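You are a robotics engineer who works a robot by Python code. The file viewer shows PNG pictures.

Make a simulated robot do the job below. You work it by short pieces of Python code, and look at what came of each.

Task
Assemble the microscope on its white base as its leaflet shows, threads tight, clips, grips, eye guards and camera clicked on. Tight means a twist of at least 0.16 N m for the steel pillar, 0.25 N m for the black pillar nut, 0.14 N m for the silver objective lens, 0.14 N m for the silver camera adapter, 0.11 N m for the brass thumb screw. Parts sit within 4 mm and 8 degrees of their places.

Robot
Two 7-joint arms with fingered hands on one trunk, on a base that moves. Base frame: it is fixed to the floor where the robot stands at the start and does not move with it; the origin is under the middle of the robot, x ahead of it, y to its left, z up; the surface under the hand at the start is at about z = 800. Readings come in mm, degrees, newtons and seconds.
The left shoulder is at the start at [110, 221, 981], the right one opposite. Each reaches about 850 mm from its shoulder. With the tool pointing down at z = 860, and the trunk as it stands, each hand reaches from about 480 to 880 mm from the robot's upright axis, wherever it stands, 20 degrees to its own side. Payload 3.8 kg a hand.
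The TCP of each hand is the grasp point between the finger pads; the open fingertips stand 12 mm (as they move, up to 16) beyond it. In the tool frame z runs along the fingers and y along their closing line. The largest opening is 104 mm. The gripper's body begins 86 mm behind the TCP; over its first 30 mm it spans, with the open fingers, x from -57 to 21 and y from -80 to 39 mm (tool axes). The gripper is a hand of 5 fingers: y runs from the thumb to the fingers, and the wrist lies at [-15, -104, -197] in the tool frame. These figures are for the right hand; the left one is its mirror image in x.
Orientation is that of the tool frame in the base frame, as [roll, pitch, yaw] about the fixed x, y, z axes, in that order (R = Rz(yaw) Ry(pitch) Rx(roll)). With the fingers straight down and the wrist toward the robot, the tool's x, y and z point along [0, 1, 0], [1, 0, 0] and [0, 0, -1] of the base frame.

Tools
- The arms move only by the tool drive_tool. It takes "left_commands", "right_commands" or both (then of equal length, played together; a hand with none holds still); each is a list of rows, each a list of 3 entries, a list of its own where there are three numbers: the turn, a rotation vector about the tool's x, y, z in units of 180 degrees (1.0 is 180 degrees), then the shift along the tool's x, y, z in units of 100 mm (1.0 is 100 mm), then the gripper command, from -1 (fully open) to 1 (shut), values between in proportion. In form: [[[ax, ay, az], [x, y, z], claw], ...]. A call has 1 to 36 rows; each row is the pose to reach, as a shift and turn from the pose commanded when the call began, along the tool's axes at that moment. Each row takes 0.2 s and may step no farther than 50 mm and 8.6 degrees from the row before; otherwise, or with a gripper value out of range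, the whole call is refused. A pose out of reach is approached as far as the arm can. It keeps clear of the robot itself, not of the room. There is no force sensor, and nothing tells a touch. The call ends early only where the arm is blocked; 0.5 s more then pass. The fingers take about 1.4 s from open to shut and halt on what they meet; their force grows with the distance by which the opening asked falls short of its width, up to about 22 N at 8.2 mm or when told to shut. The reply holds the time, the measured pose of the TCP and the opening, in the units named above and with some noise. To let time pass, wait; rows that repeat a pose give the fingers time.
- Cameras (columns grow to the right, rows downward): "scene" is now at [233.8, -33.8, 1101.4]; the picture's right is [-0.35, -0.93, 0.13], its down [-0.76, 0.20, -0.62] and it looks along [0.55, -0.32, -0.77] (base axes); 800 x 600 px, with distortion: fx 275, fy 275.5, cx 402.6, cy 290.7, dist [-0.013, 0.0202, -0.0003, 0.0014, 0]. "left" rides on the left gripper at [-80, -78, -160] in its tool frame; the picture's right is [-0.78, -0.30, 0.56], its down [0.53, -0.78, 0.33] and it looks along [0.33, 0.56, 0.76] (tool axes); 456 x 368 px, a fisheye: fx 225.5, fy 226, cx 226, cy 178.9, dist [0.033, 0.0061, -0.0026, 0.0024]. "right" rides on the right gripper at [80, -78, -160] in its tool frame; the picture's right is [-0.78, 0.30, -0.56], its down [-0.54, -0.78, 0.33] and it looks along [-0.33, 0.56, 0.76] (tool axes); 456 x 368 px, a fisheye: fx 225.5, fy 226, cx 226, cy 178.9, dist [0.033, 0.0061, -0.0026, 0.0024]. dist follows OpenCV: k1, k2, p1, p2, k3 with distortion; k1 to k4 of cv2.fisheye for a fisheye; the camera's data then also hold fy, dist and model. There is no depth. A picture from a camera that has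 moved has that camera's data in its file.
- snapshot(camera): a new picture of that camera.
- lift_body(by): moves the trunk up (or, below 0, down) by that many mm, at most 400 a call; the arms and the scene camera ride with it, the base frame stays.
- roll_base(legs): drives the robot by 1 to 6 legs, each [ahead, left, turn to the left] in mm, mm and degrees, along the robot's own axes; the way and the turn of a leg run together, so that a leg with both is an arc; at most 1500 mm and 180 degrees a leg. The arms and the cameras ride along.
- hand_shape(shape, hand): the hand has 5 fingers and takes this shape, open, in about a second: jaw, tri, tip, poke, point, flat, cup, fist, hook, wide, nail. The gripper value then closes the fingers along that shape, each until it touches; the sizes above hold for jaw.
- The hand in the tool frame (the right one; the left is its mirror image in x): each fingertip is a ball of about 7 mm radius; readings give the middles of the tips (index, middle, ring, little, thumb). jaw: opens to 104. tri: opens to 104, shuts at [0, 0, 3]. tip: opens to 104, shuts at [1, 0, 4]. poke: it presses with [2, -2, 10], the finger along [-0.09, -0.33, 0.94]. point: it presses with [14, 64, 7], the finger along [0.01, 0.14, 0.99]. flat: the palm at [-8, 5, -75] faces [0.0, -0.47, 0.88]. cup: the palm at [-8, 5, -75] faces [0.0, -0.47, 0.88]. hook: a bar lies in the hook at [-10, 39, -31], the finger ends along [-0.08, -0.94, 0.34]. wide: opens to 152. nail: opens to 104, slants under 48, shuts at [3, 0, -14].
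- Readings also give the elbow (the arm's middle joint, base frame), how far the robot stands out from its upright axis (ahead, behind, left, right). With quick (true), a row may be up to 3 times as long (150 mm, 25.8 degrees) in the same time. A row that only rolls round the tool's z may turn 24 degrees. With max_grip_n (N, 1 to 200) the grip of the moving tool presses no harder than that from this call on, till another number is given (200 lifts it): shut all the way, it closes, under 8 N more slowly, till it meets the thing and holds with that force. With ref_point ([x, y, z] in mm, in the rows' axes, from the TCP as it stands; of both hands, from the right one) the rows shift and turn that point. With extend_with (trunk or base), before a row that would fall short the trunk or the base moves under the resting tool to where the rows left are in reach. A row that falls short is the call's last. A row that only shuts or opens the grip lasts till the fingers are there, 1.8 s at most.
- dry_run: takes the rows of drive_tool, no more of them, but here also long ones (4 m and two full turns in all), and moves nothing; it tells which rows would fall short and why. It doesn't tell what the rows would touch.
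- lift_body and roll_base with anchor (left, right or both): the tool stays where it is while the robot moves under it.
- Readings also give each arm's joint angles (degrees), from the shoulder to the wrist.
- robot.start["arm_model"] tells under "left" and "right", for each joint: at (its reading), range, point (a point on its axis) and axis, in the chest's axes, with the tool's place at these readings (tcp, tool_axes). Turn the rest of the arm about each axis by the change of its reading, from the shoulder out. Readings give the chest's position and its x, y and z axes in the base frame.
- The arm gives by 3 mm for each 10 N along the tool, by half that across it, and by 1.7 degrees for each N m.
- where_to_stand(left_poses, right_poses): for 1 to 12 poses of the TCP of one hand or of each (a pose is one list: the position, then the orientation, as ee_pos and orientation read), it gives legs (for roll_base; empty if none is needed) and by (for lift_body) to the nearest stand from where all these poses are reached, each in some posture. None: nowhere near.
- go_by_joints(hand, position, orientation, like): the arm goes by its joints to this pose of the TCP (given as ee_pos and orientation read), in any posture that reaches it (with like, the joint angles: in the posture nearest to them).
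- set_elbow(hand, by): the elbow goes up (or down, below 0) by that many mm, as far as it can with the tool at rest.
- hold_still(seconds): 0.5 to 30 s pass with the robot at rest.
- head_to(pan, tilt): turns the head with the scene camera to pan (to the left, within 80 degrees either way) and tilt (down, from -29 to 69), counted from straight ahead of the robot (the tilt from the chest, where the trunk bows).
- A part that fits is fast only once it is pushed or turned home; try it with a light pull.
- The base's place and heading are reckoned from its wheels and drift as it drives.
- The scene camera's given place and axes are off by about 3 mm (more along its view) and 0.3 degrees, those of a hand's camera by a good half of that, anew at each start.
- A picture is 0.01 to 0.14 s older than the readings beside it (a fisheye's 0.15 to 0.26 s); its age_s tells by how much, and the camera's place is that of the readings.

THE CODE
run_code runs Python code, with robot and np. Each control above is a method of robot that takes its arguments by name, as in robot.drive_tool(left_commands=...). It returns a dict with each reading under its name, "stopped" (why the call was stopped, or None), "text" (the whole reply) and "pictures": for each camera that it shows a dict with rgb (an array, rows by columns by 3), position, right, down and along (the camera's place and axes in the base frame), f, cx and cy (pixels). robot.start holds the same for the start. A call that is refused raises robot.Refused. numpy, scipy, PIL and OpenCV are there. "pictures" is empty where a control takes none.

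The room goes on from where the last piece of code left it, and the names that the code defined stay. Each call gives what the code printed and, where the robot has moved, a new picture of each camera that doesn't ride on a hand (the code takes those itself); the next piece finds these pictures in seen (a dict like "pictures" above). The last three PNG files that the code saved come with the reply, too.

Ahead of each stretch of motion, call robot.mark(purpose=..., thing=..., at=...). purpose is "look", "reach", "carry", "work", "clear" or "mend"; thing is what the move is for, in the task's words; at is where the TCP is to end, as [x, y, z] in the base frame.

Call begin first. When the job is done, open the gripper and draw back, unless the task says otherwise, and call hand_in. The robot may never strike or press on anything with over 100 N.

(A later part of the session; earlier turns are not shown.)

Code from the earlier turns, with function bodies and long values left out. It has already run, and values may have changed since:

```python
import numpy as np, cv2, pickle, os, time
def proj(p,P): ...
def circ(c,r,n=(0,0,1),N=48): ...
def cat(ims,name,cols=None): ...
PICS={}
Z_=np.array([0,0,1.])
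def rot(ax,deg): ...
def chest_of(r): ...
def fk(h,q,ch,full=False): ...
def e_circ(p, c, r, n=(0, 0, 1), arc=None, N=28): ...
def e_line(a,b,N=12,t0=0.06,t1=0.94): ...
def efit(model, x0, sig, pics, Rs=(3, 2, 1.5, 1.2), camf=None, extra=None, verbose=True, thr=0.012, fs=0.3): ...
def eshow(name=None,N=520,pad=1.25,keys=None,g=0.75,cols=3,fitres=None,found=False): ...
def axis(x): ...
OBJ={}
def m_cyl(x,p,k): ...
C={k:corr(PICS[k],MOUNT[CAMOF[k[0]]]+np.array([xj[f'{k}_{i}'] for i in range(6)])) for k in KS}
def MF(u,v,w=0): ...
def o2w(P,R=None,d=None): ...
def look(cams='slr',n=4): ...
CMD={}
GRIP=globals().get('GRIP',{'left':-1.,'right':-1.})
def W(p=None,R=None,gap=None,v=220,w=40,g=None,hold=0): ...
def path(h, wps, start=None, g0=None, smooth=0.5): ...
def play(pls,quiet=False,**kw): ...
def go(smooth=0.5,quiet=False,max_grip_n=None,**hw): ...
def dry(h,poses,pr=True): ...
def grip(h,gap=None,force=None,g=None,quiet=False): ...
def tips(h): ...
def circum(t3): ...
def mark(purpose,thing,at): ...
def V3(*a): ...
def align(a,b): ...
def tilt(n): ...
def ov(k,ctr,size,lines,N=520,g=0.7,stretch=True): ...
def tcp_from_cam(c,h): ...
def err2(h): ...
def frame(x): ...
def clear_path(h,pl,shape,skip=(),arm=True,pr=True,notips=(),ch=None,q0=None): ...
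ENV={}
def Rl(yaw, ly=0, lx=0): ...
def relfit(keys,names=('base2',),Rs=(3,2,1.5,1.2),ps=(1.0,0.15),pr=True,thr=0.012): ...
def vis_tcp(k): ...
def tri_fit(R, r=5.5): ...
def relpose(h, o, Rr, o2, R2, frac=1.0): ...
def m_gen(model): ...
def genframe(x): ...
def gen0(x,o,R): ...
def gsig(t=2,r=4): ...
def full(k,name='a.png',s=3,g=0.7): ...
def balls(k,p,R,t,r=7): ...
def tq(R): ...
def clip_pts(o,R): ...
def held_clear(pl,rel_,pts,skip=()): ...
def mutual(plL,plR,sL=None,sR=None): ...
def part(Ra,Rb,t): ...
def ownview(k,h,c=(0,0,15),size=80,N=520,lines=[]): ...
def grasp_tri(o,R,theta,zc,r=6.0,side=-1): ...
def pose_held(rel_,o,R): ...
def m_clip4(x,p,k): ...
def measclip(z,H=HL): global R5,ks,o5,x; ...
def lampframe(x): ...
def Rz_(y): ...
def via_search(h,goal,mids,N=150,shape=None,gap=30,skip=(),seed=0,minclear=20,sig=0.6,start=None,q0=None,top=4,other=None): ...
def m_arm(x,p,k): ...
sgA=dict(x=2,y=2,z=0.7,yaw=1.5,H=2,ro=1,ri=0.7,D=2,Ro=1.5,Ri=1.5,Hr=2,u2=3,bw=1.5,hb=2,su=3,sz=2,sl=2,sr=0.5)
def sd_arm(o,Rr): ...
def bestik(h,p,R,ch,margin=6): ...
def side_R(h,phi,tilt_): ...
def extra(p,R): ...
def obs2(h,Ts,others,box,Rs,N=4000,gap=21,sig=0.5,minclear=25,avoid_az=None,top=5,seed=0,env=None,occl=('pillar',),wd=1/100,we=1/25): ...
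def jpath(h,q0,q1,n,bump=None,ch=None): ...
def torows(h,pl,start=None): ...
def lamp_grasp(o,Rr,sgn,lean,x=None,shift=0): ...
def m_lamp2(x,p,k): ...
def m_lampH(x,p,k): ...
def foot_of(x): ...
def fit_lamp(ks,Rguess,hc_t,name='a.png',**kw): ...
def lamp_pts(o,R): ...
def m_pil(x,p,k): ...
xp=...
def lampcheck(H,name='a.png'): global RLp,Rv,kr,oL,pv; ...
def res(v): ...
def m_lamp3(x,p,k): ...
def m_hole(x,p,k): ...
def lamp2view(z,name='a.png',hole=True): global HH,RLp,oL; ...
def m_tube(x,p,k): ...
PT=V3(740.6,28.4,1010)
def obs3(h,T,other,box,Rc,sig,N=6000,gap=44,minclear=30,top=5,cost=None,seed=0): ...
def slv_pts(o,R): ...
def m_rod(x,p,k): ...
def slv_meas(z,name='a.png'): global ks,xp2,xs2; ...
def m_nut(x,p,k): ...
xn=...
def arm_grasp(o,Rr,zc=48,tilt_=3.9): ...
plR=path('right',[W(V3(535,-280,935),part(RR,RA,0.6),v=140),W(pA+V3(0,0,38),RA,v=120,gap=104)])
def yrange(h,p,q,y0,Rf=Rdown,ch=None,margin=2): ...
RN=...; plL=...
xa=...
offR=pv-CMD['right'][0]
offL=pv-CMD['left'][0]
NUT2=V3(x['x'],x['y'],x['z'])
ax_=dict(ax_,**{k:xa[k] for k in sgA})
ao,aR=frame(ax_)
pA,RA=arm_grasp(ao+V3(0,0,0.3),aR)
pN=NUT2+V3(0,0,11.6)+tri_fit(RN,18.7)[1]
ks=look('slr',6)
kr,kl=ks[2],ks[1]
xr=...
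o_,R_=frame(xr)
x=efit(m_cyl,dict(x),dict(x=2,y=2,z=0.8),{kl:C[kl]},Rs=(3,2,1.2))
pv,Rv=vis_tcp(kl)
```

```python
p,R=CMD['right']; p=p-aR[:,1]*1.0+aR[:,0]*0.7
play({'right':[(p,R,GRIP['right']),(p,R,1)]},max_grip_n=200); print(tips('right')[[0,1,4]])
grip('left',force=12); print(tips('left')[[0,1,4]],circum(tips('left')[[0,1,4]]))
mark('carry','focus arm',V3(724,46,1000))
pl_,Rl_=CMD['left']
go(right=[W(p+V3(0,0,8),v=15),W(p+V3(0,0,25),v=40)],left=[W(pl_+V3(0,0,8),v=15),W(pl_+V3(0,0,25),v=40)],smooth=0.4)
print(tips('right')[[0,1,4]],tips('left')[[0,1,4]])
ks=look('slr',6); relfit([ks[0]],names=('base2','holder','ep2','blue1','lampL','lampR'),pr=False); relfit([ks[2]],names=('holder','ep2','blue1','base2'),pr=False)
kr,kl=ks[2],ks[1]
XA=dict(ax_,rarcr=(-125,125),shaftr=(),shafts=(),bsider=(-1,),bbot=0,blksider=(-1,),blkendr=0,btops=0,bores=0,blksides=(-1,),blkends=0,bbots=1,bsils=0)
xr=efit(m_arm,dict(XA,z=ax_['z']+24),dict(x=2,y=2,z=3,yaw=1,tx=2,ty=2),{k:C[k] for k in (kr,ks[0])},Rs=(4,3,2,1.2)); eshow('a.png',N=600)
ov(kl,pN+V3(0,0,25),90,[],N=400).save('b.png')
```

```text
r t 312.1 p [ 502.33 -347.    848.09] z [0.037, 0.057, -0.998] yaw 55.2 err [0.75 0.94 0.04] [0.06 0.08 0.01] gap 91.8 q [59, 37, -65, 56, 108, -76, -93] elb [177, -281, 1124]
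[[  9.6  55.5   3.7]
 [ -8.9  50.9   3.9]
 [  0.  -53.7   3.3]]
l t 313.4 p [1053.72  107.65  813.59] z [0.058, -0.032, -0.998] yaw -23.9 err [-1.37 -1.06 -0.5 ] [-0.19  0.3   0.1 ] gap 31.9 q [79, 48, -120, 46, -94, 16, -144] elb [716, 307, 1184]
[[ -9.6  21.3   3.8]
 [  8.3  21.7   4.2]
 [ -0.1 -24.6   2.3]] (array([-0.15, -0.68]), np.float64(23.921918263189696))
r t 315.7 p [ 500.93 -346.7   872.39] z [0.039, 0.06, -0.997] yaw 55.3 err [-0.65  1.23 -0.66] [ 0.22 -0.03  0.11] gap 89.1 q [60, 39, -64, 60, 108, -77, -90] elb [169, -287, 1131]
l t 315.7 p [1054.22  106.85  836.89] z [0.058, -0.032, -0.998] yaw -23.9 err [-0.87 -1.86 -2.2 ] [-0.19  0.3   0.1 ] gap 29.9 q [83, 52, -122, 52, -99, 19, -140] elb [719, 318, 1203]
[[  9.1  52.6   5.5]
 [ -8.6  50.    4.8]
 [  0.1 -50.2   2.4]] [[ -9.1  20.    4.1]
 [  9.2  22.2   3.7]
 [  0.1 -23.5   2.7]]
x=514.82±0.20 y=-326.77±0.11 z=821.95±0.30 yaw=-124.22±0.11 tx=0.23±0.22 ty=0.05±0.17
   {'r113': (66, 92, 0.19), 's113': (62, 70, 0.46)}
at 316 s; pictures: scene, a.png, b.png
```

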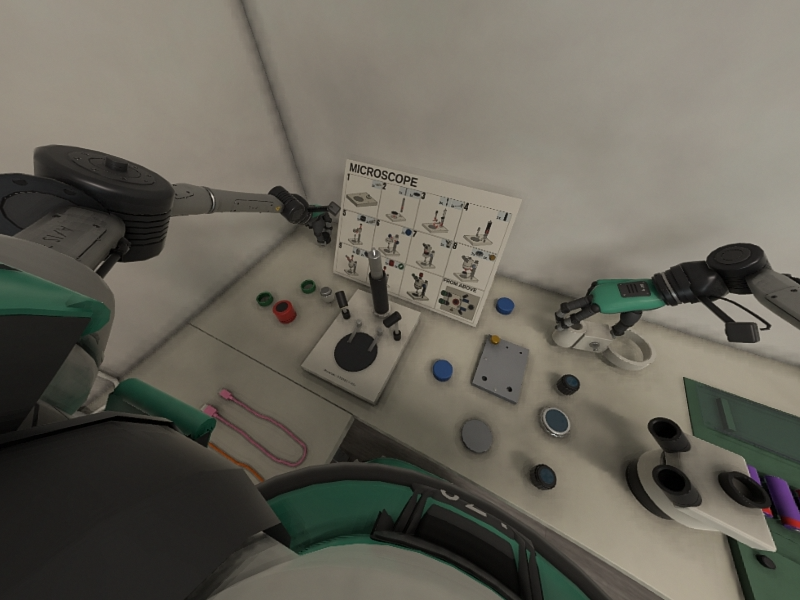

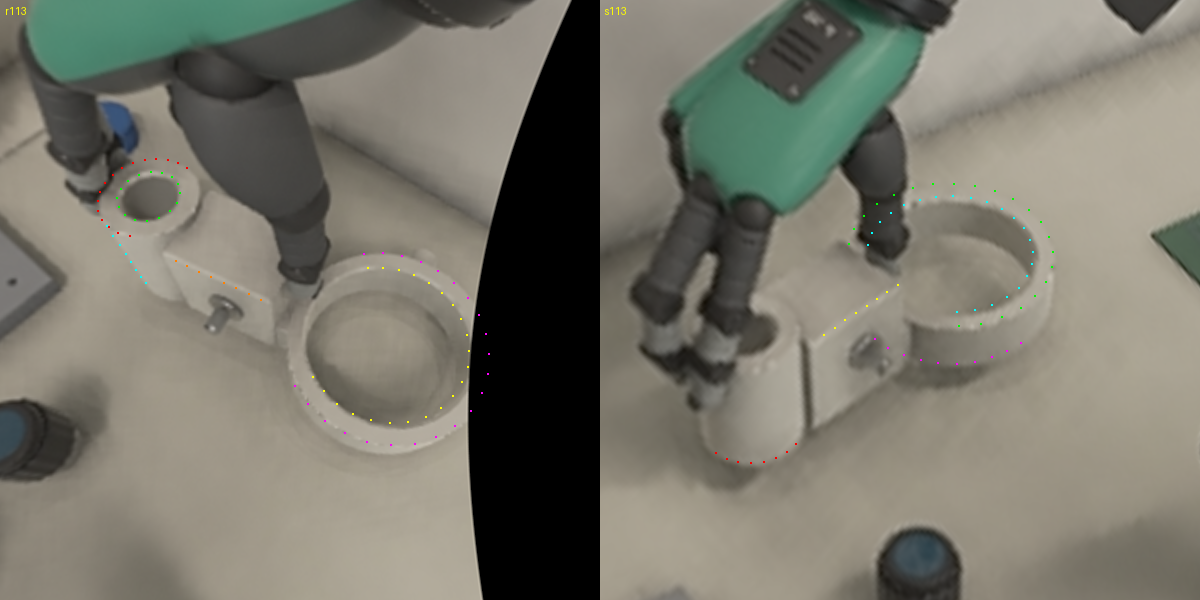

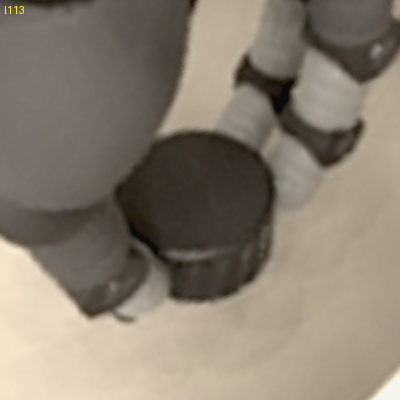

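```python
g_arm=m_gen(m_arm)
for a0 in (3,5):
    x=gen0(dict(XA),ao+V3(0,0,26),rot(aR[:,1],a0)@aR)
    x=efit(g_arm,x,gsig(3,3),{k:C[k] for k in (kr,ks[0])},Rs=(4,3,2,1.2))
    o_,R_=genframe(x); pv,Rv=vis_tcp(kr)
    print(o_,'pitch',np.degrees(np.arcsin(-R_[2,0])),'roll',np.degrees(np.arcsin(R_[2,1])),'balls',[(R_.T@(pv+Rv@b-o_)).round(1) for b in tips('right')[[0,1,4]]])
eshow('a.png',N=750)
```

```text
dx=0.14±0.20 dy=0.99±0.11 dz=-1.31±0.31 a=-2.58±0.17 b=2.14±0.23 c=0.59±0.10
   {'r113': (66, 92, 0.19), 's113': (58, 70, 0.4)}
[ 514.53 -326.89  822.  ] pitch -0.3355423848449565 roll -0.30048252708466866 balls [array([-26.4,  -8.8,  50.5]), array([-23.6,   8.8,  51.1]), array([76.4, -0.8, 45.8])]
dx=-6.12±0.29 dy=5.29±0.17 dz=1.12±0.35 a=3.07±0.20 b=5.30±0.24 c=3.44±0.15
   {'r113': (51, 92, 0.24), 's113': (55, 70, 0.36)}
[ 508.27 -322.58  824.43] pitch 4.650952288353028 roll -6.116425414074704 balls [array([-30.5,  -4.7,  45.4]), array([-27. ,  12.6,  48.1]), array([72.6, -1.4, 50. ])]
at 316 s; pictures: a.png
```

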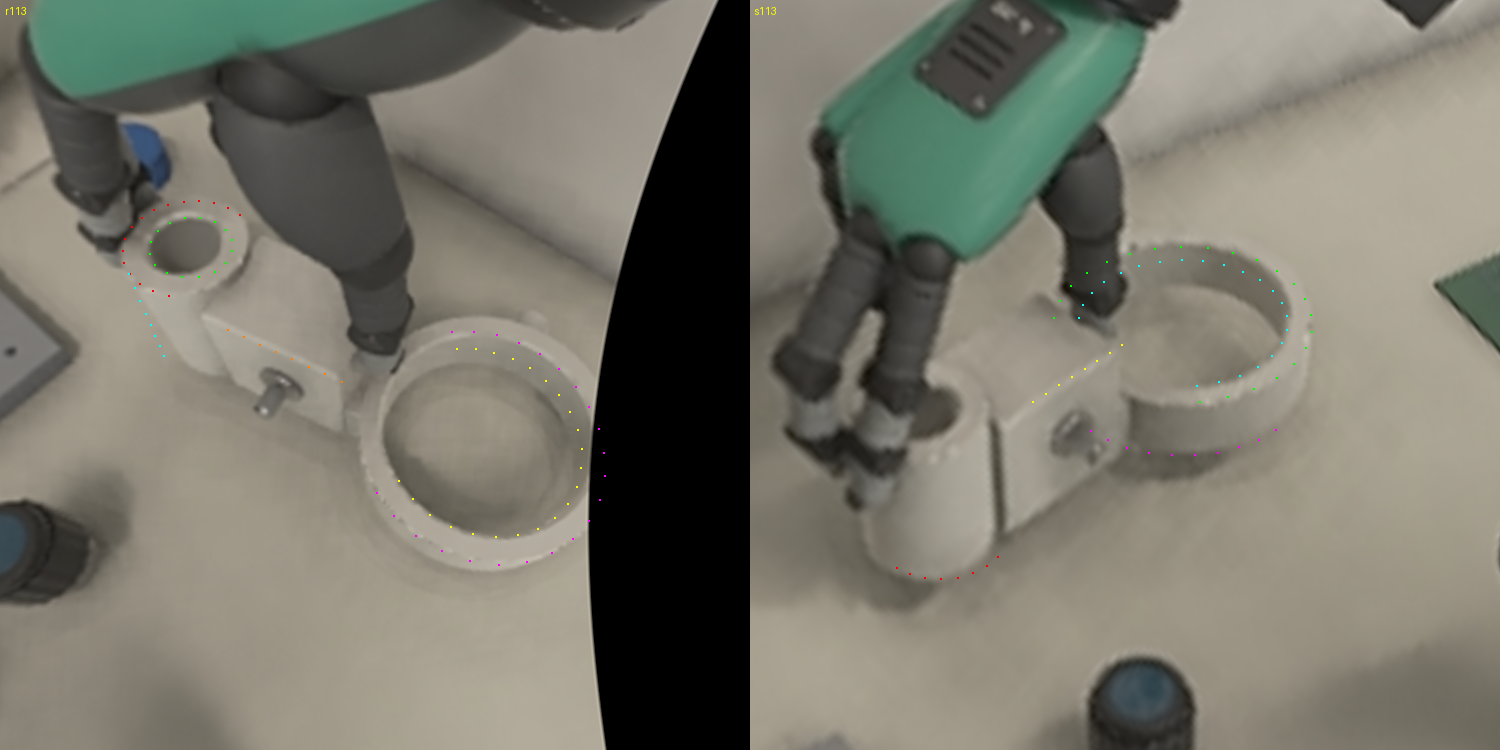

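```python
def score(model,x,pics,tol=0.5):
    n=0;N=0
    for k,p in pics.items():
        q,nr,w=efit.last[4][k]; P=np.vstack([e[0] for e in model(x,p,k)]); r=((proj(p,P)-q)*nr).sum(1); n+=int(((w>0.2)&(np.abs(r)<tol)).sum()); N+=len(P)
    return n,N
def mfit(model,x0,sig,pics,n=12,spread=1.0,seed=0,**kw):
    rng=np.random.default_rng(seed); best=None
    for i in range(n):
        xi=dict(x0,**{k:x0[k]+(rng.normal()*s*spread if i else 0) for k,s in sig.items()})
        try: x=efit(model,xi,sig,pics,verbose=False,**kw)
        except Exception as e: continue
        s=score(model,x,pics)
        if best is None or s[0]>best[0][0]: best=(s,x)
    kw['Rs']=(1.5,1.2,1); x=efit(model,best[1],sig,pics,**kw); print('score',best[0]); return x
x=gen0(dict(XA),ao+V3(0,0,24.5),rot(aR[:,1],3.2)@aR)
x=mfit(g_arm,x,gsig(1.2,1.2),{k:C[k] for k in (kr,ks[0])},Rs=(3,2,1.2))
o_,R_=genframe(x)
print(o_,'pitch',np.degrees(np.arcsin(-R_[2,0])),'roll',np.degrees(np.arcsin(R_[2,1])),'balls',[(R_.T@(pv+Rv@b-o_)).round(1) for b in tips('right')[[0,1,4]]])
eshow('a.png',N=600)
```

```text
dx=0.93±0.20 dy=1.45±0.12 dz=0.13±0.29 a=-2.34±0.16 b=1.68±0.20 c=0.66±0.10
   {'r113': (65, 92, 0.23), 's113': (61, 70, 0.36)}
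score (76, 162)
[ 515.32 -326.42  821.93] pitch 0.32316097233778696 roll -0.05686624204743179 balls [array([-26.2,  -9. ,  50.3]), array([-23.4,   8.7,  50.9]), array([76.7, -1.1, 46.7])]
at 316 s; pictures: a.png
```

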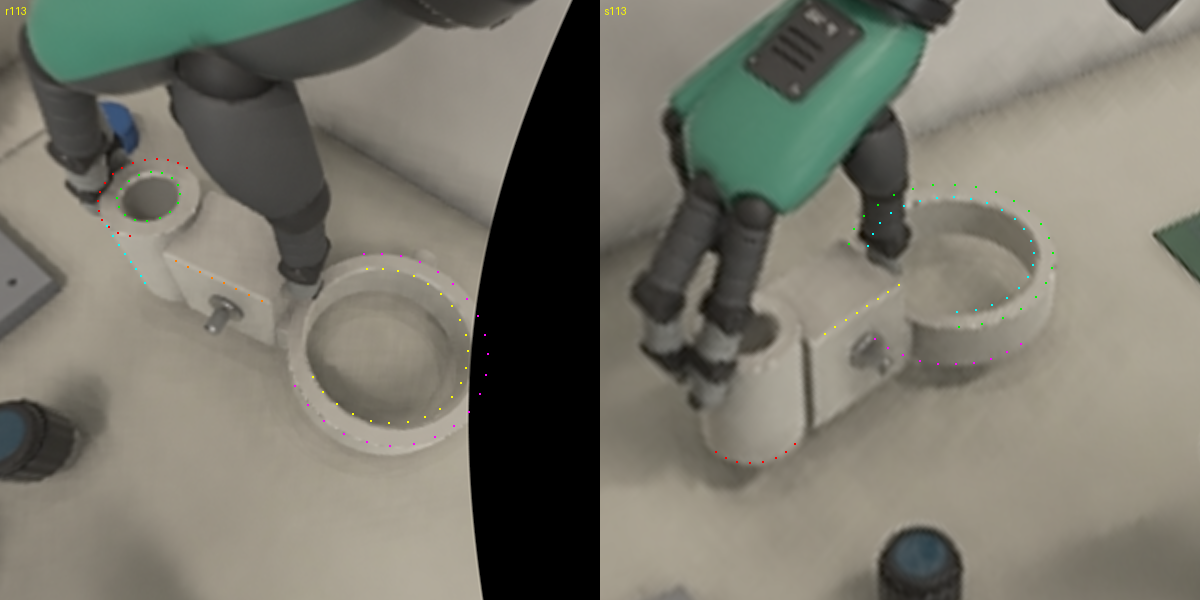

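```python
ENV.pop('arm',None); ENV.pop('nut',None); OBJ.pop('arm',None)
AIN=(Rv.T@(o_-pv),Rv.T@R_); offR=pv-CMD['right'][0]
def arm_pts(o,R): return np.array([o+R@V3(*u) for u in [(-22,0,0),(0,22,0),(0,-22,0),(46,35,31),(46,-35,31),(70,20,0),(70,-20,0),(120,47,0),(120,-47,0),(167,0,0),(153,33,0),(153,-33,0),(120,56,12),(-22,0,60)]])
pT,RT=pose_held(AIN,V3(PT[0],PT[1],1032),Rz_(133.4)); pT=pT-V3(-1,0.5,0.5)
p,R=CMD['right']
wR=[W(p+V3(5,10,70),v=100),W(V3(560,-190,1050),part(R,RT,0.35),v=160,w=30),W(V3(670,0,pT[2]+14),part(R,RT,0.88),v=150,w=30),W(pT+V3(0,0,8),RT,v=100,w=30),W(pT,v=35)]
plR=path('right',wR,smooth=0.7); a=clear_path('right',plR,'tri'); held_clear(plR,AIN,arm_pts)
pl_,Rl_=CMD['left']
plL=path('left',[W(pl_+V3(-10,20,60),v=100),W(V3(990,215,1010),Rl(5,0,4),v=130),W(V3(930,220,1065),Rl(45,0,4),v=120)],smooth=0.7); b=clear_path('left',plL,'tri'); mutual(plL,plR)
t1=dry('left',plL); t2=dry('right',plR+[(pT-V3(0,0,81),RT)])
```

```text
right clear [(51.5, 'pillar', 'tipM', 26), (66.2, 'desk', 'tipM', 0), (72.8, 'wall', 'wrist', 0), (89.4, 'ep2', 'tipI', 0), (101.2, 'holder', 'index', 0)] ik 0.0 rows 27
held [(16.0, 'pillar', 23), (23.9, 'desk', 0), (60.5, 'holder', 0), (74.7, 'ep2', 2)]
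left clear [(31.9, 'desk', 'tipM', 0), (43.0, 'leaflet', 'cam', 0), (73.5, 'wall', 'little', 8), (128.4, 'g2', 'thumb', 0), (156.7, 'pillar', 'cam', 1)] ik 0.1 rows 18
mutual (38.7, 25, (np.int64(112), np.int64(95)))
left dry: every row is in reach
right dry: every row is in reach
at 316 s; pictures: scene
```

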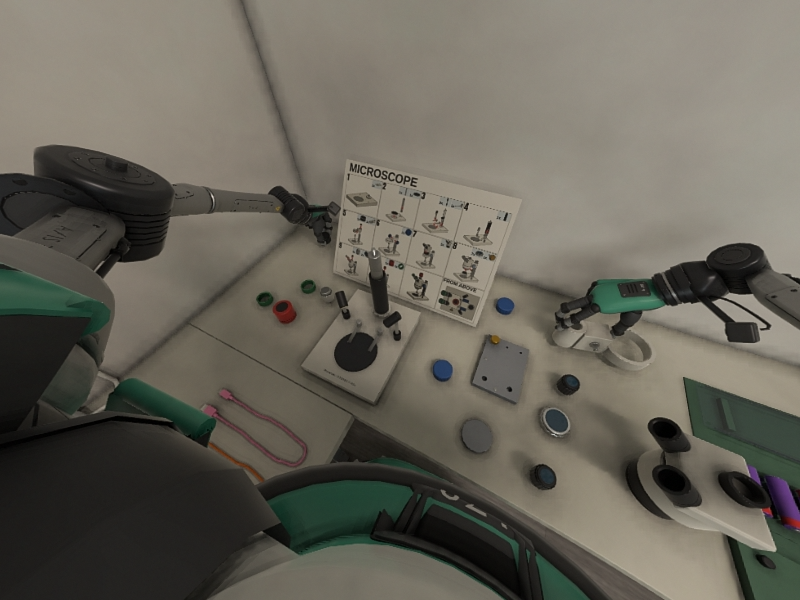

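```python
plL=path('left',[W(pl_+V3(-10,20,55),v=90),W(V3(985,235,975),Rl(10,0,4),v=90)],smooth=0.7); b=clear_path('left',plL,'tri'); mutual(plL,plR)
play({'left':plL,'right':plR})
print(tips('right')[[0,1,4]])
OBJ['sleeve']=(m_rod,dict(x=740.2,y=28.2,z=831.5,r=17.5,h=119,tx=0.1,ty=0,rng=(10,110)),None,None)
ks=look('sr',6); relfit([ks[0]],names=('base2','holder','ep2','blue1','lampL','lampR','sleeve')); relfit([ks[1]],names=('base2','sleeve','lampL','cam'))
cat([ov(k,PT+V3(-20,20,10),200,[circ(PT,12.4),circ(PT+V3(0,0,22),22.3),circ(PT+V3(0,0,82),22.3)],N=700) for k in ks],'a.png'); full(ks[1],'b.png',2)
```

```text
left clear [(31.7, 'desk', 'tipM', 0), (42.9, 'leaflet', 'cam', 0), (65.3, 'wall', 'little', 14), (128.2, 'g2', 'thumb', 0), (156.5, 'pillar', 'cam', 2)] ik 0.1 rows 15
mutual (109.7, 26, (np.int64(112), np.int64(95)))
l t 322.2 p [983.95 233.78 973.79] z [0.07, 0.007, -0.998] yaw 9.7 err [-1.05 -1.22 -1.21] [-0.3  -0.05 -0.29] gap 29.5 q [104, 86, -117, 99, -134, 63, -98] elb [666, 478, 1248]
r t 322.2 p [ 722.83   48.08 1084.39] z [0.039, -0.052, -0.998] yaw -47.2 err [-0.71  0.45  0.49] [-0.14  0.23  0.02] gap 91.9 q [96, -19, -89, 76, 53, -97, 96] elb [405, -114, 1271]
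[[  9.1  52.6   5.5]
 [ -7.9  48.4   4.9]
 [ -0.5 -50.6   2.6]]
s114 [ 0.22  0.88  0.43  0.09 -0.04  0.04] n 337 / 413 med 0.12
r114 [-2.72 -0.31  0.16  0.03  0.02  0.01] n 165 / 235 med 0.19
at 322 s; pictures: scene, a.png, b.png
```

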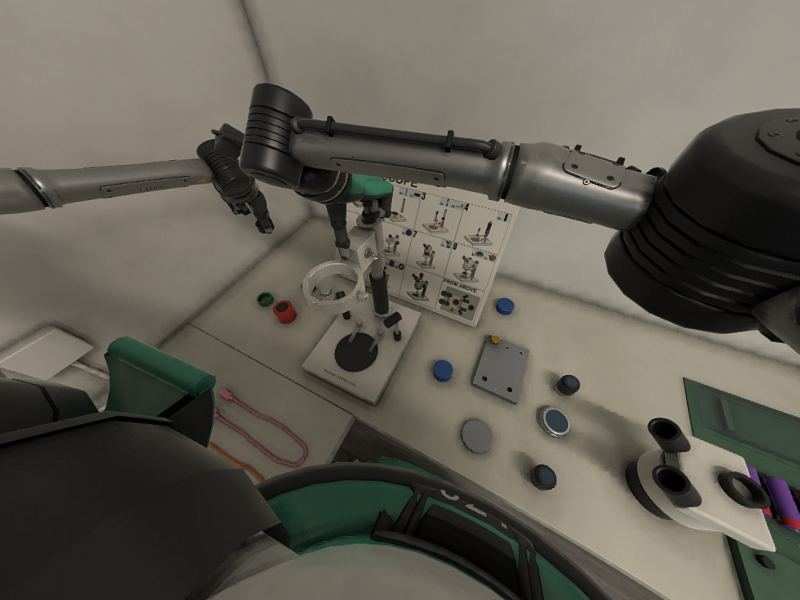

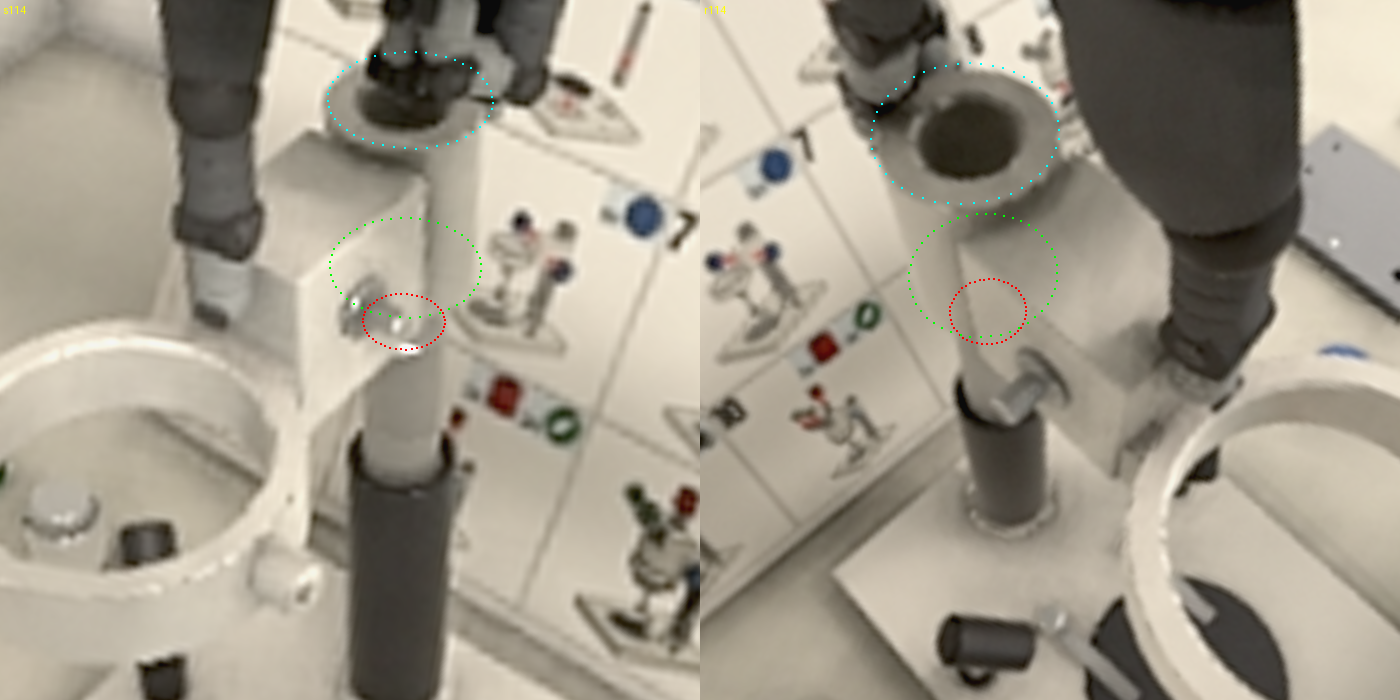

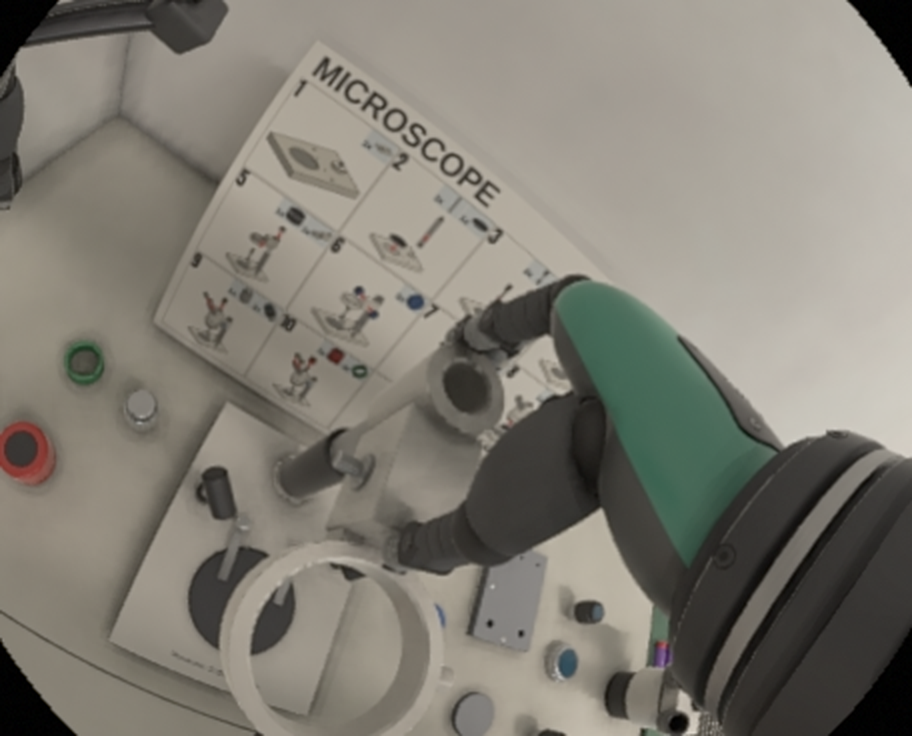

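```python
def m_arm2(x,p,k):
    E=m_arm(x,p,k); o,Rr=frame(x); F=lambda u,v,w=0:o+Rr@V3(u,v,w); on=lambda s,d=1:x.get(s+k,x.get(s+k[0],x.get(s,d)))
    for s in on('vert',()): E.append(e_line(F(x['u2'],s*x['bw'],27),F(x['u2'],s*x['bw'],x['hb']-2),6))
    for s in on('bbline',()): E.append(e_line(F(22,s*x['bw'],0),F(x['u2']-2,s*x['bw'],0),8))
    if on('bnear',0): E.append(e_circ(p,F(0,0,x['H']),x['ri'],Rr[:,2],arc=(-80,80),N=14)); E.append(e_circ(p,F(0,0,x['H']),x['ro'],Rr[:,2],arc=(-90,90),N=16))
    return E
g_arm=m_gen(m_arm2)
XA2=dict(ax_,shaft=(),shaftr=(),shafts=(),bbot=0,rarcr=(-150,150),rarcs=(-130,130),bsider=(-1,),blksider=(-1,),blkendr=0,btops=0,bores=0,bnears=1,bsils=1,bsides=(1,),blksides=(1,-1),blkends=0,rbots=1,verts=(1,),bblines=(1,),vertr=(-1,))
def arm_meas(z,name='a.png',n=4,new=True):
    global ks,oA,RAa,xp2,pv,Rv
    if new: ks=look('sr',6)
    relfit([ks[0]],names=('base2','holder','ep2','blue1','lampL','lampR','sleeve'),pr=False); relfit([ks[1]],names=('base2','sleeve','lampL','cam','holder'),pr=False)
    P={k:C[k] for k in ks}; pv,Rv=vis_tcp(ks[1])
    xp2=efit(m_rod,dict(x=740.3,y=28.3,z=950,r=17.5,h=0.5,tx=0.17,ty=0.07,rng=(-60,-4),rngr=(-100,-8)),dict(x=0.6,y=0.6),P,Rs=(2,1.2,1))
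    x=gen0(XA2,pv+Rv@AIN[0],Rv@AIN[1])
    x=mfit(g_arm,x,gsig(1.2,0.8),P,n=n,spread=0.6,Rs=(3,2,1.2)); oA,RAa=genframe(x); eshow(name,N=700)
    print('bore foot-PT',oA-PT,tilt(RAa[:,2]),'yaw',np.degrees(np.arctan2(RAa[1,0],RAa[0,0])),'in tool',Rv.T@(oA-pv),AIN[0],'give',pv-CMD['right'][0])
arm_meas(1032,new=False)
```

```text
x=740.35±0.11 y=28.01±0.17
   {'s114': (28, 28, 0.19), 'r114': (26, 28, 0.12)}
dx=-2.40±0.15 dy=2.25±0.14 dz=-0.52±0.16 a=0.47±0.16 b=0.53±0.13 c=0.13±0.08
   {'s114': (99, 107, 0.3), 'r114': (73, 98, 0.33)}
score (114, 205)
bore foot-PT [-2.05  2.63 22.36] {'tx': np.float64(0.6768096051696744), 'ty': np.float64(-0.13396314597908152)} yaw 133.57079197106466 in tool [-0.25 19.95 54.34] [-0.02 23.26 54.04] give [-0.53  1.18  1.32]
at 322 s; pictures: a.png
```

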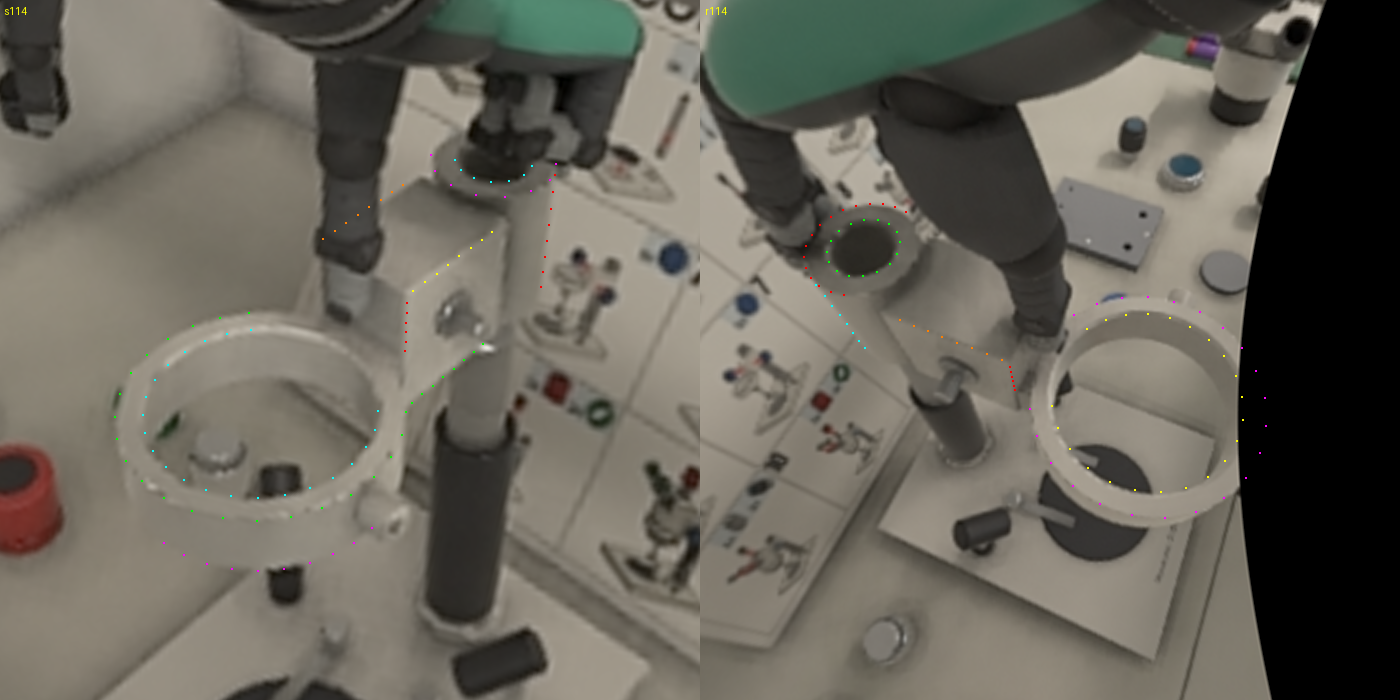

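```python
AIN=(Rv.T@(oA-pv),Rv.T@RAa)
Rgoal=align(Z_,axis(xp))@Rz_(133.4)
p,R=relpose('right',oA,RAa,V3(740.55,28.2,1014),Rgoal)
go(right=[W(p+V3(0,0,13),R,v=18,w=8),W(p,v=25)],smooth=0.3)
print(tips('right')[[0,1,4]])
arm_meas(1014)
```

```text
r t 323.8 p [ 724.74   46.99 1065.39] z [0.047, -0.056, -0.997] yaw -47.3 err [-0.41  1.97  0.05] [-0.17  0.24  0.09] gap 92.0 q [95, -19, -91, 76, 51, -95, 97] elb [404, -113, 1259]
[[  8.1  53.6   4.4]
 [ -9.4  49.3   5.2]
 [  2.3 -50.8   2.8]]
x=740.34±0.12 y=28.06±0.17
   {'s115': (28, 28, 0.2), 'r115': (24, 28, 0.1)}
dx=1.22±0.15 dy=-0.18±0.14 dz=1.02±0.17 a=-0.51±0.15 b=-0.74±0.13 c=-1.59±0.07
   {'s115': (97, 107, 0.23), 'r115': (77, 98, 0.28)}
score (121, 205)
bore foot-PT [1.57 0.66 4.78] {'tx': np.float64(-0.4653987190696813), 'ty': np.float64(0.2856875744447909)} yaw 131.86777067542477 in tool [ 0.52 20.98 53.39] [-0.25 19.95 54.34] give [-0.06  1.94  1.18]
at 324 s; pictures: scene, a.png
```

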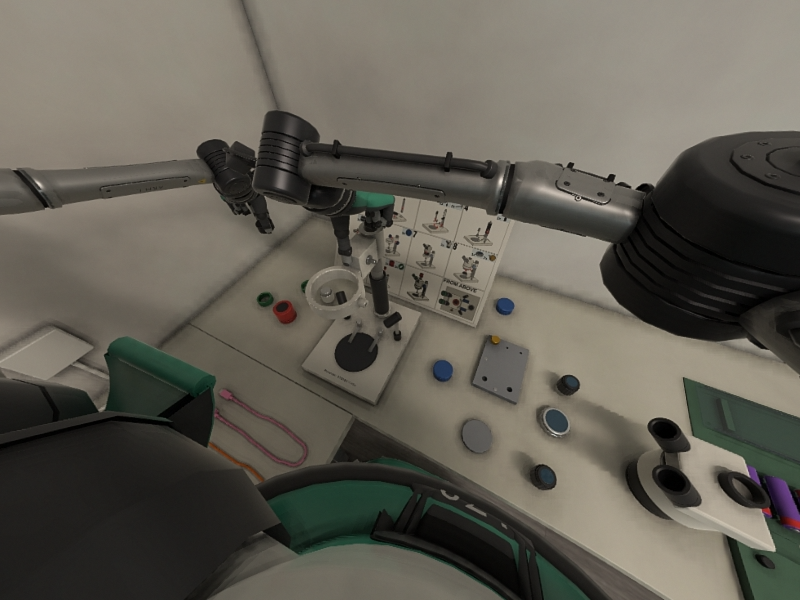

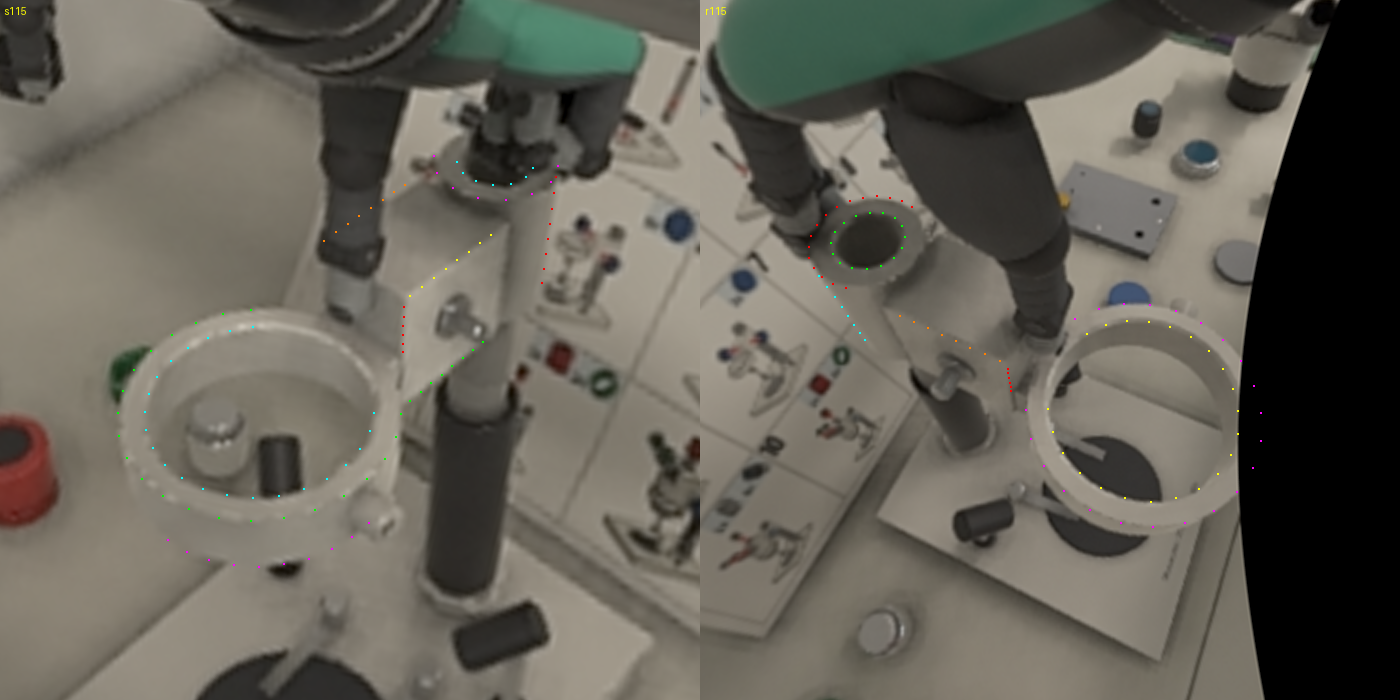

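```python
AIN=(Rv.T@(oA-pv),Rv.T@RAa)
p,R=relpose('right',oA,RAa,V3(740.65,28.3,1013.3),Rgoal,frac=0.8)
play({'right':[(p-V3(0,0,d),R,1) for d in (0,1.5,3.5,5.5,7.5)]})
print(tips('right')[[0,1,4]])
arm_meas(1006,n=3)
```

```text
r t 325.0 p [ 722.04   46.08 1056.99] z [0.042, -0.054, -0.998] yaw -46.2 err [-1.7   2.32  0.43] [-0.26  0.08 -0.04] gap 92.0 q [94, -18, -91, 77, 51, -94, 97] elb [404, -120, 1257]
[[  7.5  54.4   4.9]
 [ -9.4  49.3   5.2]
 [  0.1 -50.9   2.4]]
x=740.23±0.12 y=28.13±0.17
   {'s116': (28, 28, 0.21), 'r116': (24, 28, 0.12)}
dx=-0.84±0.15 dy=-0.97±0.15 dz=-0.44±0.19 a=-0.32±0.16 b=0.17±0.14 c=0.98±0.08
   {'s116': (98, 107, 0.24), 'r116': (70, 98, 0.32)}
score (112, 205)
bore foot-PT [-0.81 -0.41 -1.98] {'tx': np.float64(0.007927340577467001), 'ty': np.float64(0.6908537142486121)} yaw 133.95018911746848 in tool [-0.76 21.06 53.84] [ 0.52 20.98 53.39] give [-0.26  2.87  3.71]
at 325 s; pictures: scene, a.png
```

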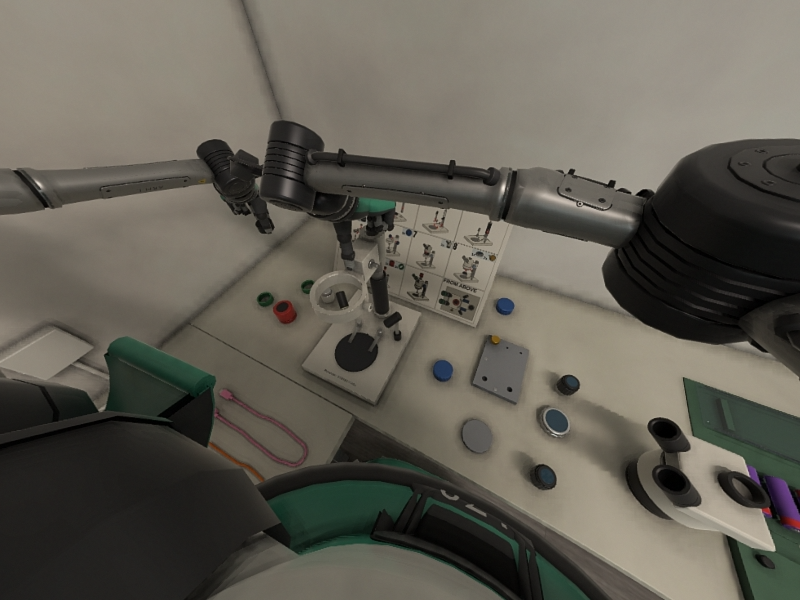

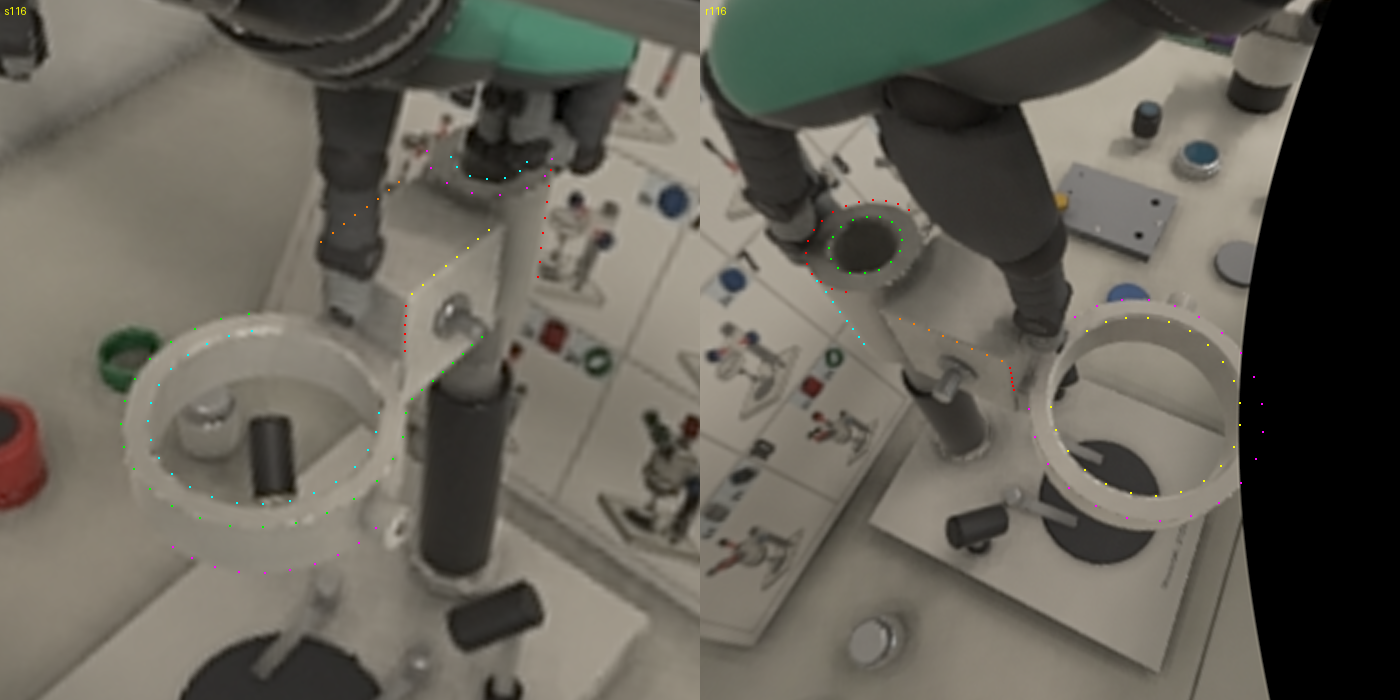

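```python
print([e[0].round(1) for e in err2('right')])
for k in ('r114','r115','r116'): print(k,o2w(*tcp_from_cam(PICS[k],'right'))[0],PICS[k]['read']['right_ee_pos'],o2w(*fk('right',PICS[k]['read']['right_joint angles'],chest_of(PICS[k]['read']))[:2])[0])
print(CMD['right'][0])
# scene-only differential, same camera pose for both pictures
for k,zz in (('s115',1014.8),('s116',1007.5)):
    x=gen0(XA2,V3(740.6,28.4,zz),Rz_(133)); x=mfit(g_arm,x,dict(dx=0.7,dy=0.7,dz=3,a=0.4,b=0.4,c=1.5),{k:C[k]},n=4,spread=0.5,Rs=(3,2,1.2)); print(genframe(x)[0]-PT)
```

```text
[array([-1.7,  2.3,  0.4]), array([-2.3,  1.6,  0.3]), array([-2. ,  1.9,  0.5])]
r114 [ 721.55   47.09 1086.64] [723.6, 47.6, 1086.0] [ 721.4    49.   1083.76]
r115 [ 724.02   46.56 1066.66] [725.5, 46.5, 1067.0] [ 723.68   46.34 1065.36]
r116 [ 721.45   45.4  1056.84] [722.8, 45.6, 1058.6] [ 721.7    45.61 1057.05]
[ 723.74   43.75 1056.56]
dx=2.01±0.46 dy=0.76±0.26 dz=-0.60±0.47 a=-0.33±0.19 b=-0.29±0.22 c=-0.95±0.17
   {'s115': (97, 107, 0.21)}
score (79, 107)
[2.01 0.76 4.2 ]
dx=0.90±0.45 dy=-0.05±0.28 dz=-1.70±0.49 a=-0.36±0.21 b=-0.32±0.23 c=1.01±0.18
   {'s116': (100, 107, 0.22)}
score (78, 107)
[ 0.9  -0.05 -4.2 ]
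at 325 s; pictures: none, as the robot has not moved
```

```python
p,R=CMD['right']
go(right=[W(p+V3(0,-0.2,-16),v=22)],smooth=0.2); e=[q[0] for q in err2('right')]; print(np.round(e,1),tips('right')[[0,1,4]].tolist())
if np.mean(e,0)[2]<2:
    go(right=[W(p+V3(0,-0.3,-48),v=35),W(p+V3(0,-0.3,-55.5),v=15)],smooth=0.3); e=[q[0] for q in err2('right')]; print(np.round(e,1),tips('right')[[0,1,4]].tolist())
ks=look('sr',6)
relfit([ks[0]],names=('base2','holder','ep2','blue1','lampL','lampR','sleeve'),pr=False); relfit([ks[1]],names=('base2','lampL','cam','holder'),pr=False)
x=gen0(XA2,V3(740.4,28.3,CMD['right'][0][2]-p[2]+1005.8),Rz_(133.4)); x=mfit(g_arm,x,dict(dx=0.5,dy=0.5,dz=2,a=0.5,b=0.5,c=1.5),{k:C[k] for k in ks},n=4,spread=0.5,Rs=(3,2,1.2)); oA,RAa=genframe(x); print(oA,tilt(RAa[:,2]),np.degrees(np.arctan2(RAa[1,0],RAa[0,0])))
eshow('a.png',N=700)
```

```text
r t 326.3 p [ 722.64   46.08 1042.59] z [0.042, -0.051, -0.998] yaw -46.2 err [-1.1   2.53  2.03] [-0.12  0.07 -0.04] gap 91.9 q [92, -18, -93, 76, 50, -93, 98] elb [406, -117, 1247]
[[-1.1  2.5  2. ]
 [-1.7  2.3  2.9]
 [-1.9  2.3  1. ]] [[8.0, 53.9, 4.6], [-9.4, 49.3, 5.2], [0.1, -50.9, 2.4]]
r t 328.3 p [ 721.85   44.98 1004.29] z [0.043, -0.053, -0.998] yaw -46.3 err [-1.9   1.52  3.23] [-0.19  0.   -0.14] gap 89.9 q [84, -18, -93, 76, 42, -94, 97] elb [402, -114, 1209]
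[[-1.9  1.5  3.2]
 [-2.8  2.   3.1]
 [-2.1  0.1  3.6]] [[9.2, 51.6, 4.5], [-9.0, 49.3, 5.2], [-0.4, -50.9, 3.1]]
dx=-0.48±0.16 dy=0.73±0.16 dz=2.90±0.18 a=-0.11±0.17 b=-0.48±0.14 c=1.92±0.08
   {'s117': (103, 107, 0.28), 'r117': (67, 98, 0.28)}
score (117, 205)
[739.92  29.03 953.2 ] {'tx': np.float64(-0.48223097721512426), 'ty': np.float64(0.09975615938419)} 135.3237704356393
at 328 s; pictures: scene, a.png
```

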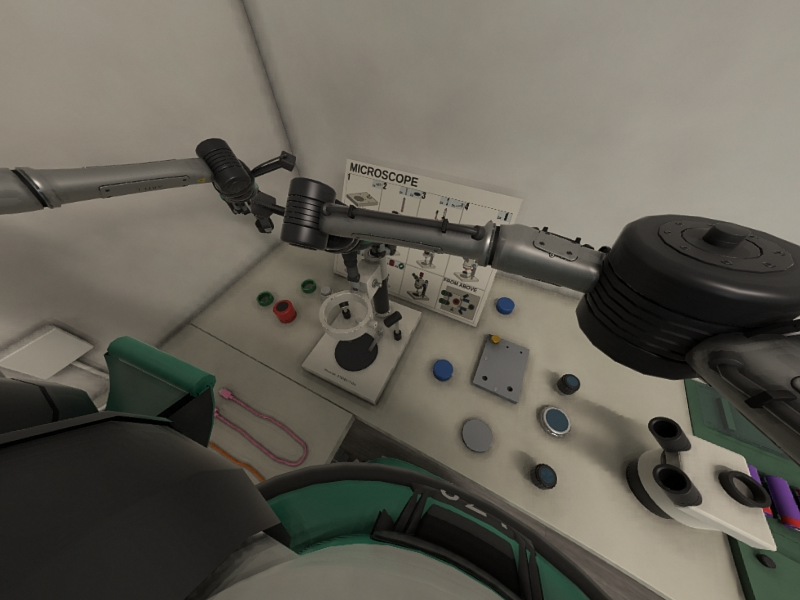

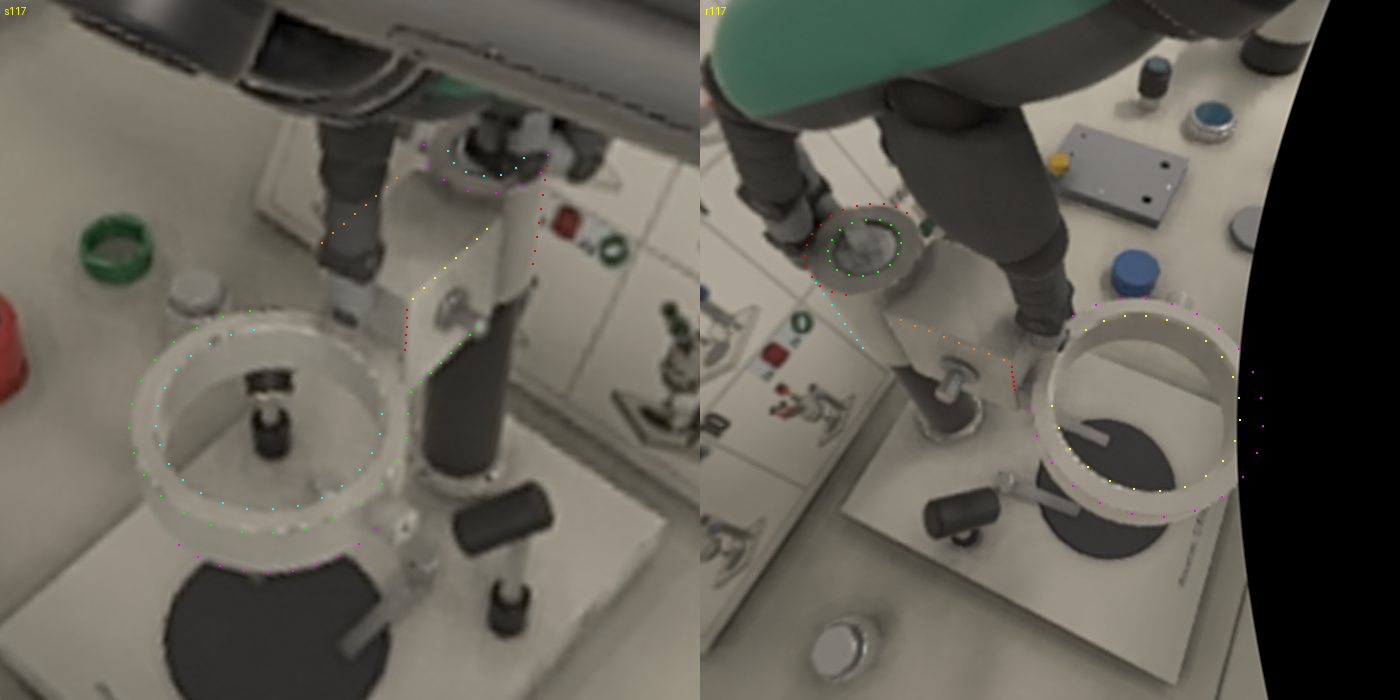

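```python
p,R=CMD['right']; c=V3(740.4,28.3,0); Q=rot(Z_,-1.8)
p2=c+Q@(p-c)+V3(0,0,0.8)
play({'right':[((p+p2)/2,part(R,Q@R,0.5),1),(p2,Q@R,1)]})
def arm_yaw(ks,XA=None,name='a.png',z=953):
    global oA,RAa
    x=gen0(XA or XA2,V3(740.4,28.3,z),Rz_(133.4)); x=mfit(g_arm,x,dict(dx=0.4,dy=0.4,dz=1.5,a=0.5,b=0.5,c=1.5),{k:C[k] for k in ks},n=5,spread=0.7,Rs=(3,2,1.2)); oA,RAa=genframe(x)
    print(oA,tilt(RAa[:,2]),'yaw',np.degrees(np.arctan2(RAa[1,0],RAa[0,0])),'ring centre - stage centre',(oA+RAa@V3(120,0,0))[:2]-MF(0,0)[:2])
    if name: eshow(name,N=600)
ks=look('sr',6)
relfit([ks[0]],names=('base2','holder','ep2','blue1','lampL','lampR','sleeve'),pr=False); relfit([ks[1]],names=('base2','lampL','cam','holder'),pr=False)
arm_yaw(ks,name=None); print(tips('right')[[0,1,4]].tolist())
```

```text
r t 329.0 p [ 723.05   45.18 1004.19] z [0.039, -0.051, -0.998] yaw -47.8 err [-1.18  1.21  2.33] [-0.04  0.14  0.16] gap 89.2 q [84, -19, -92, 75, 42, -94, 98] elb [404, -114, 1208]
dx=-0.52±0.16 dy=0.97±0.14 dz=-0.00±0.18 a=0.00±0.16 b=-0.39±0.13 c=0.29±0.08
   {'s118': (101, 107, 0.28), 'r118': (66, 98, 0.27)}
score (118, 205)
[739.88  29.27 953.  ] {'tx': np.float64(-0.38845325696586736), 'ty': np.float64(-0.0011382107214680027)} yaw 133.68855331682383 ring centre - stage centre [-0.38  0.42]
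[[8.8, 53.2, 5.4], [-9.5, 50.5, 4.4], [0.2, -49.9, 2.6]]
at 329 s; pictures: scene
```

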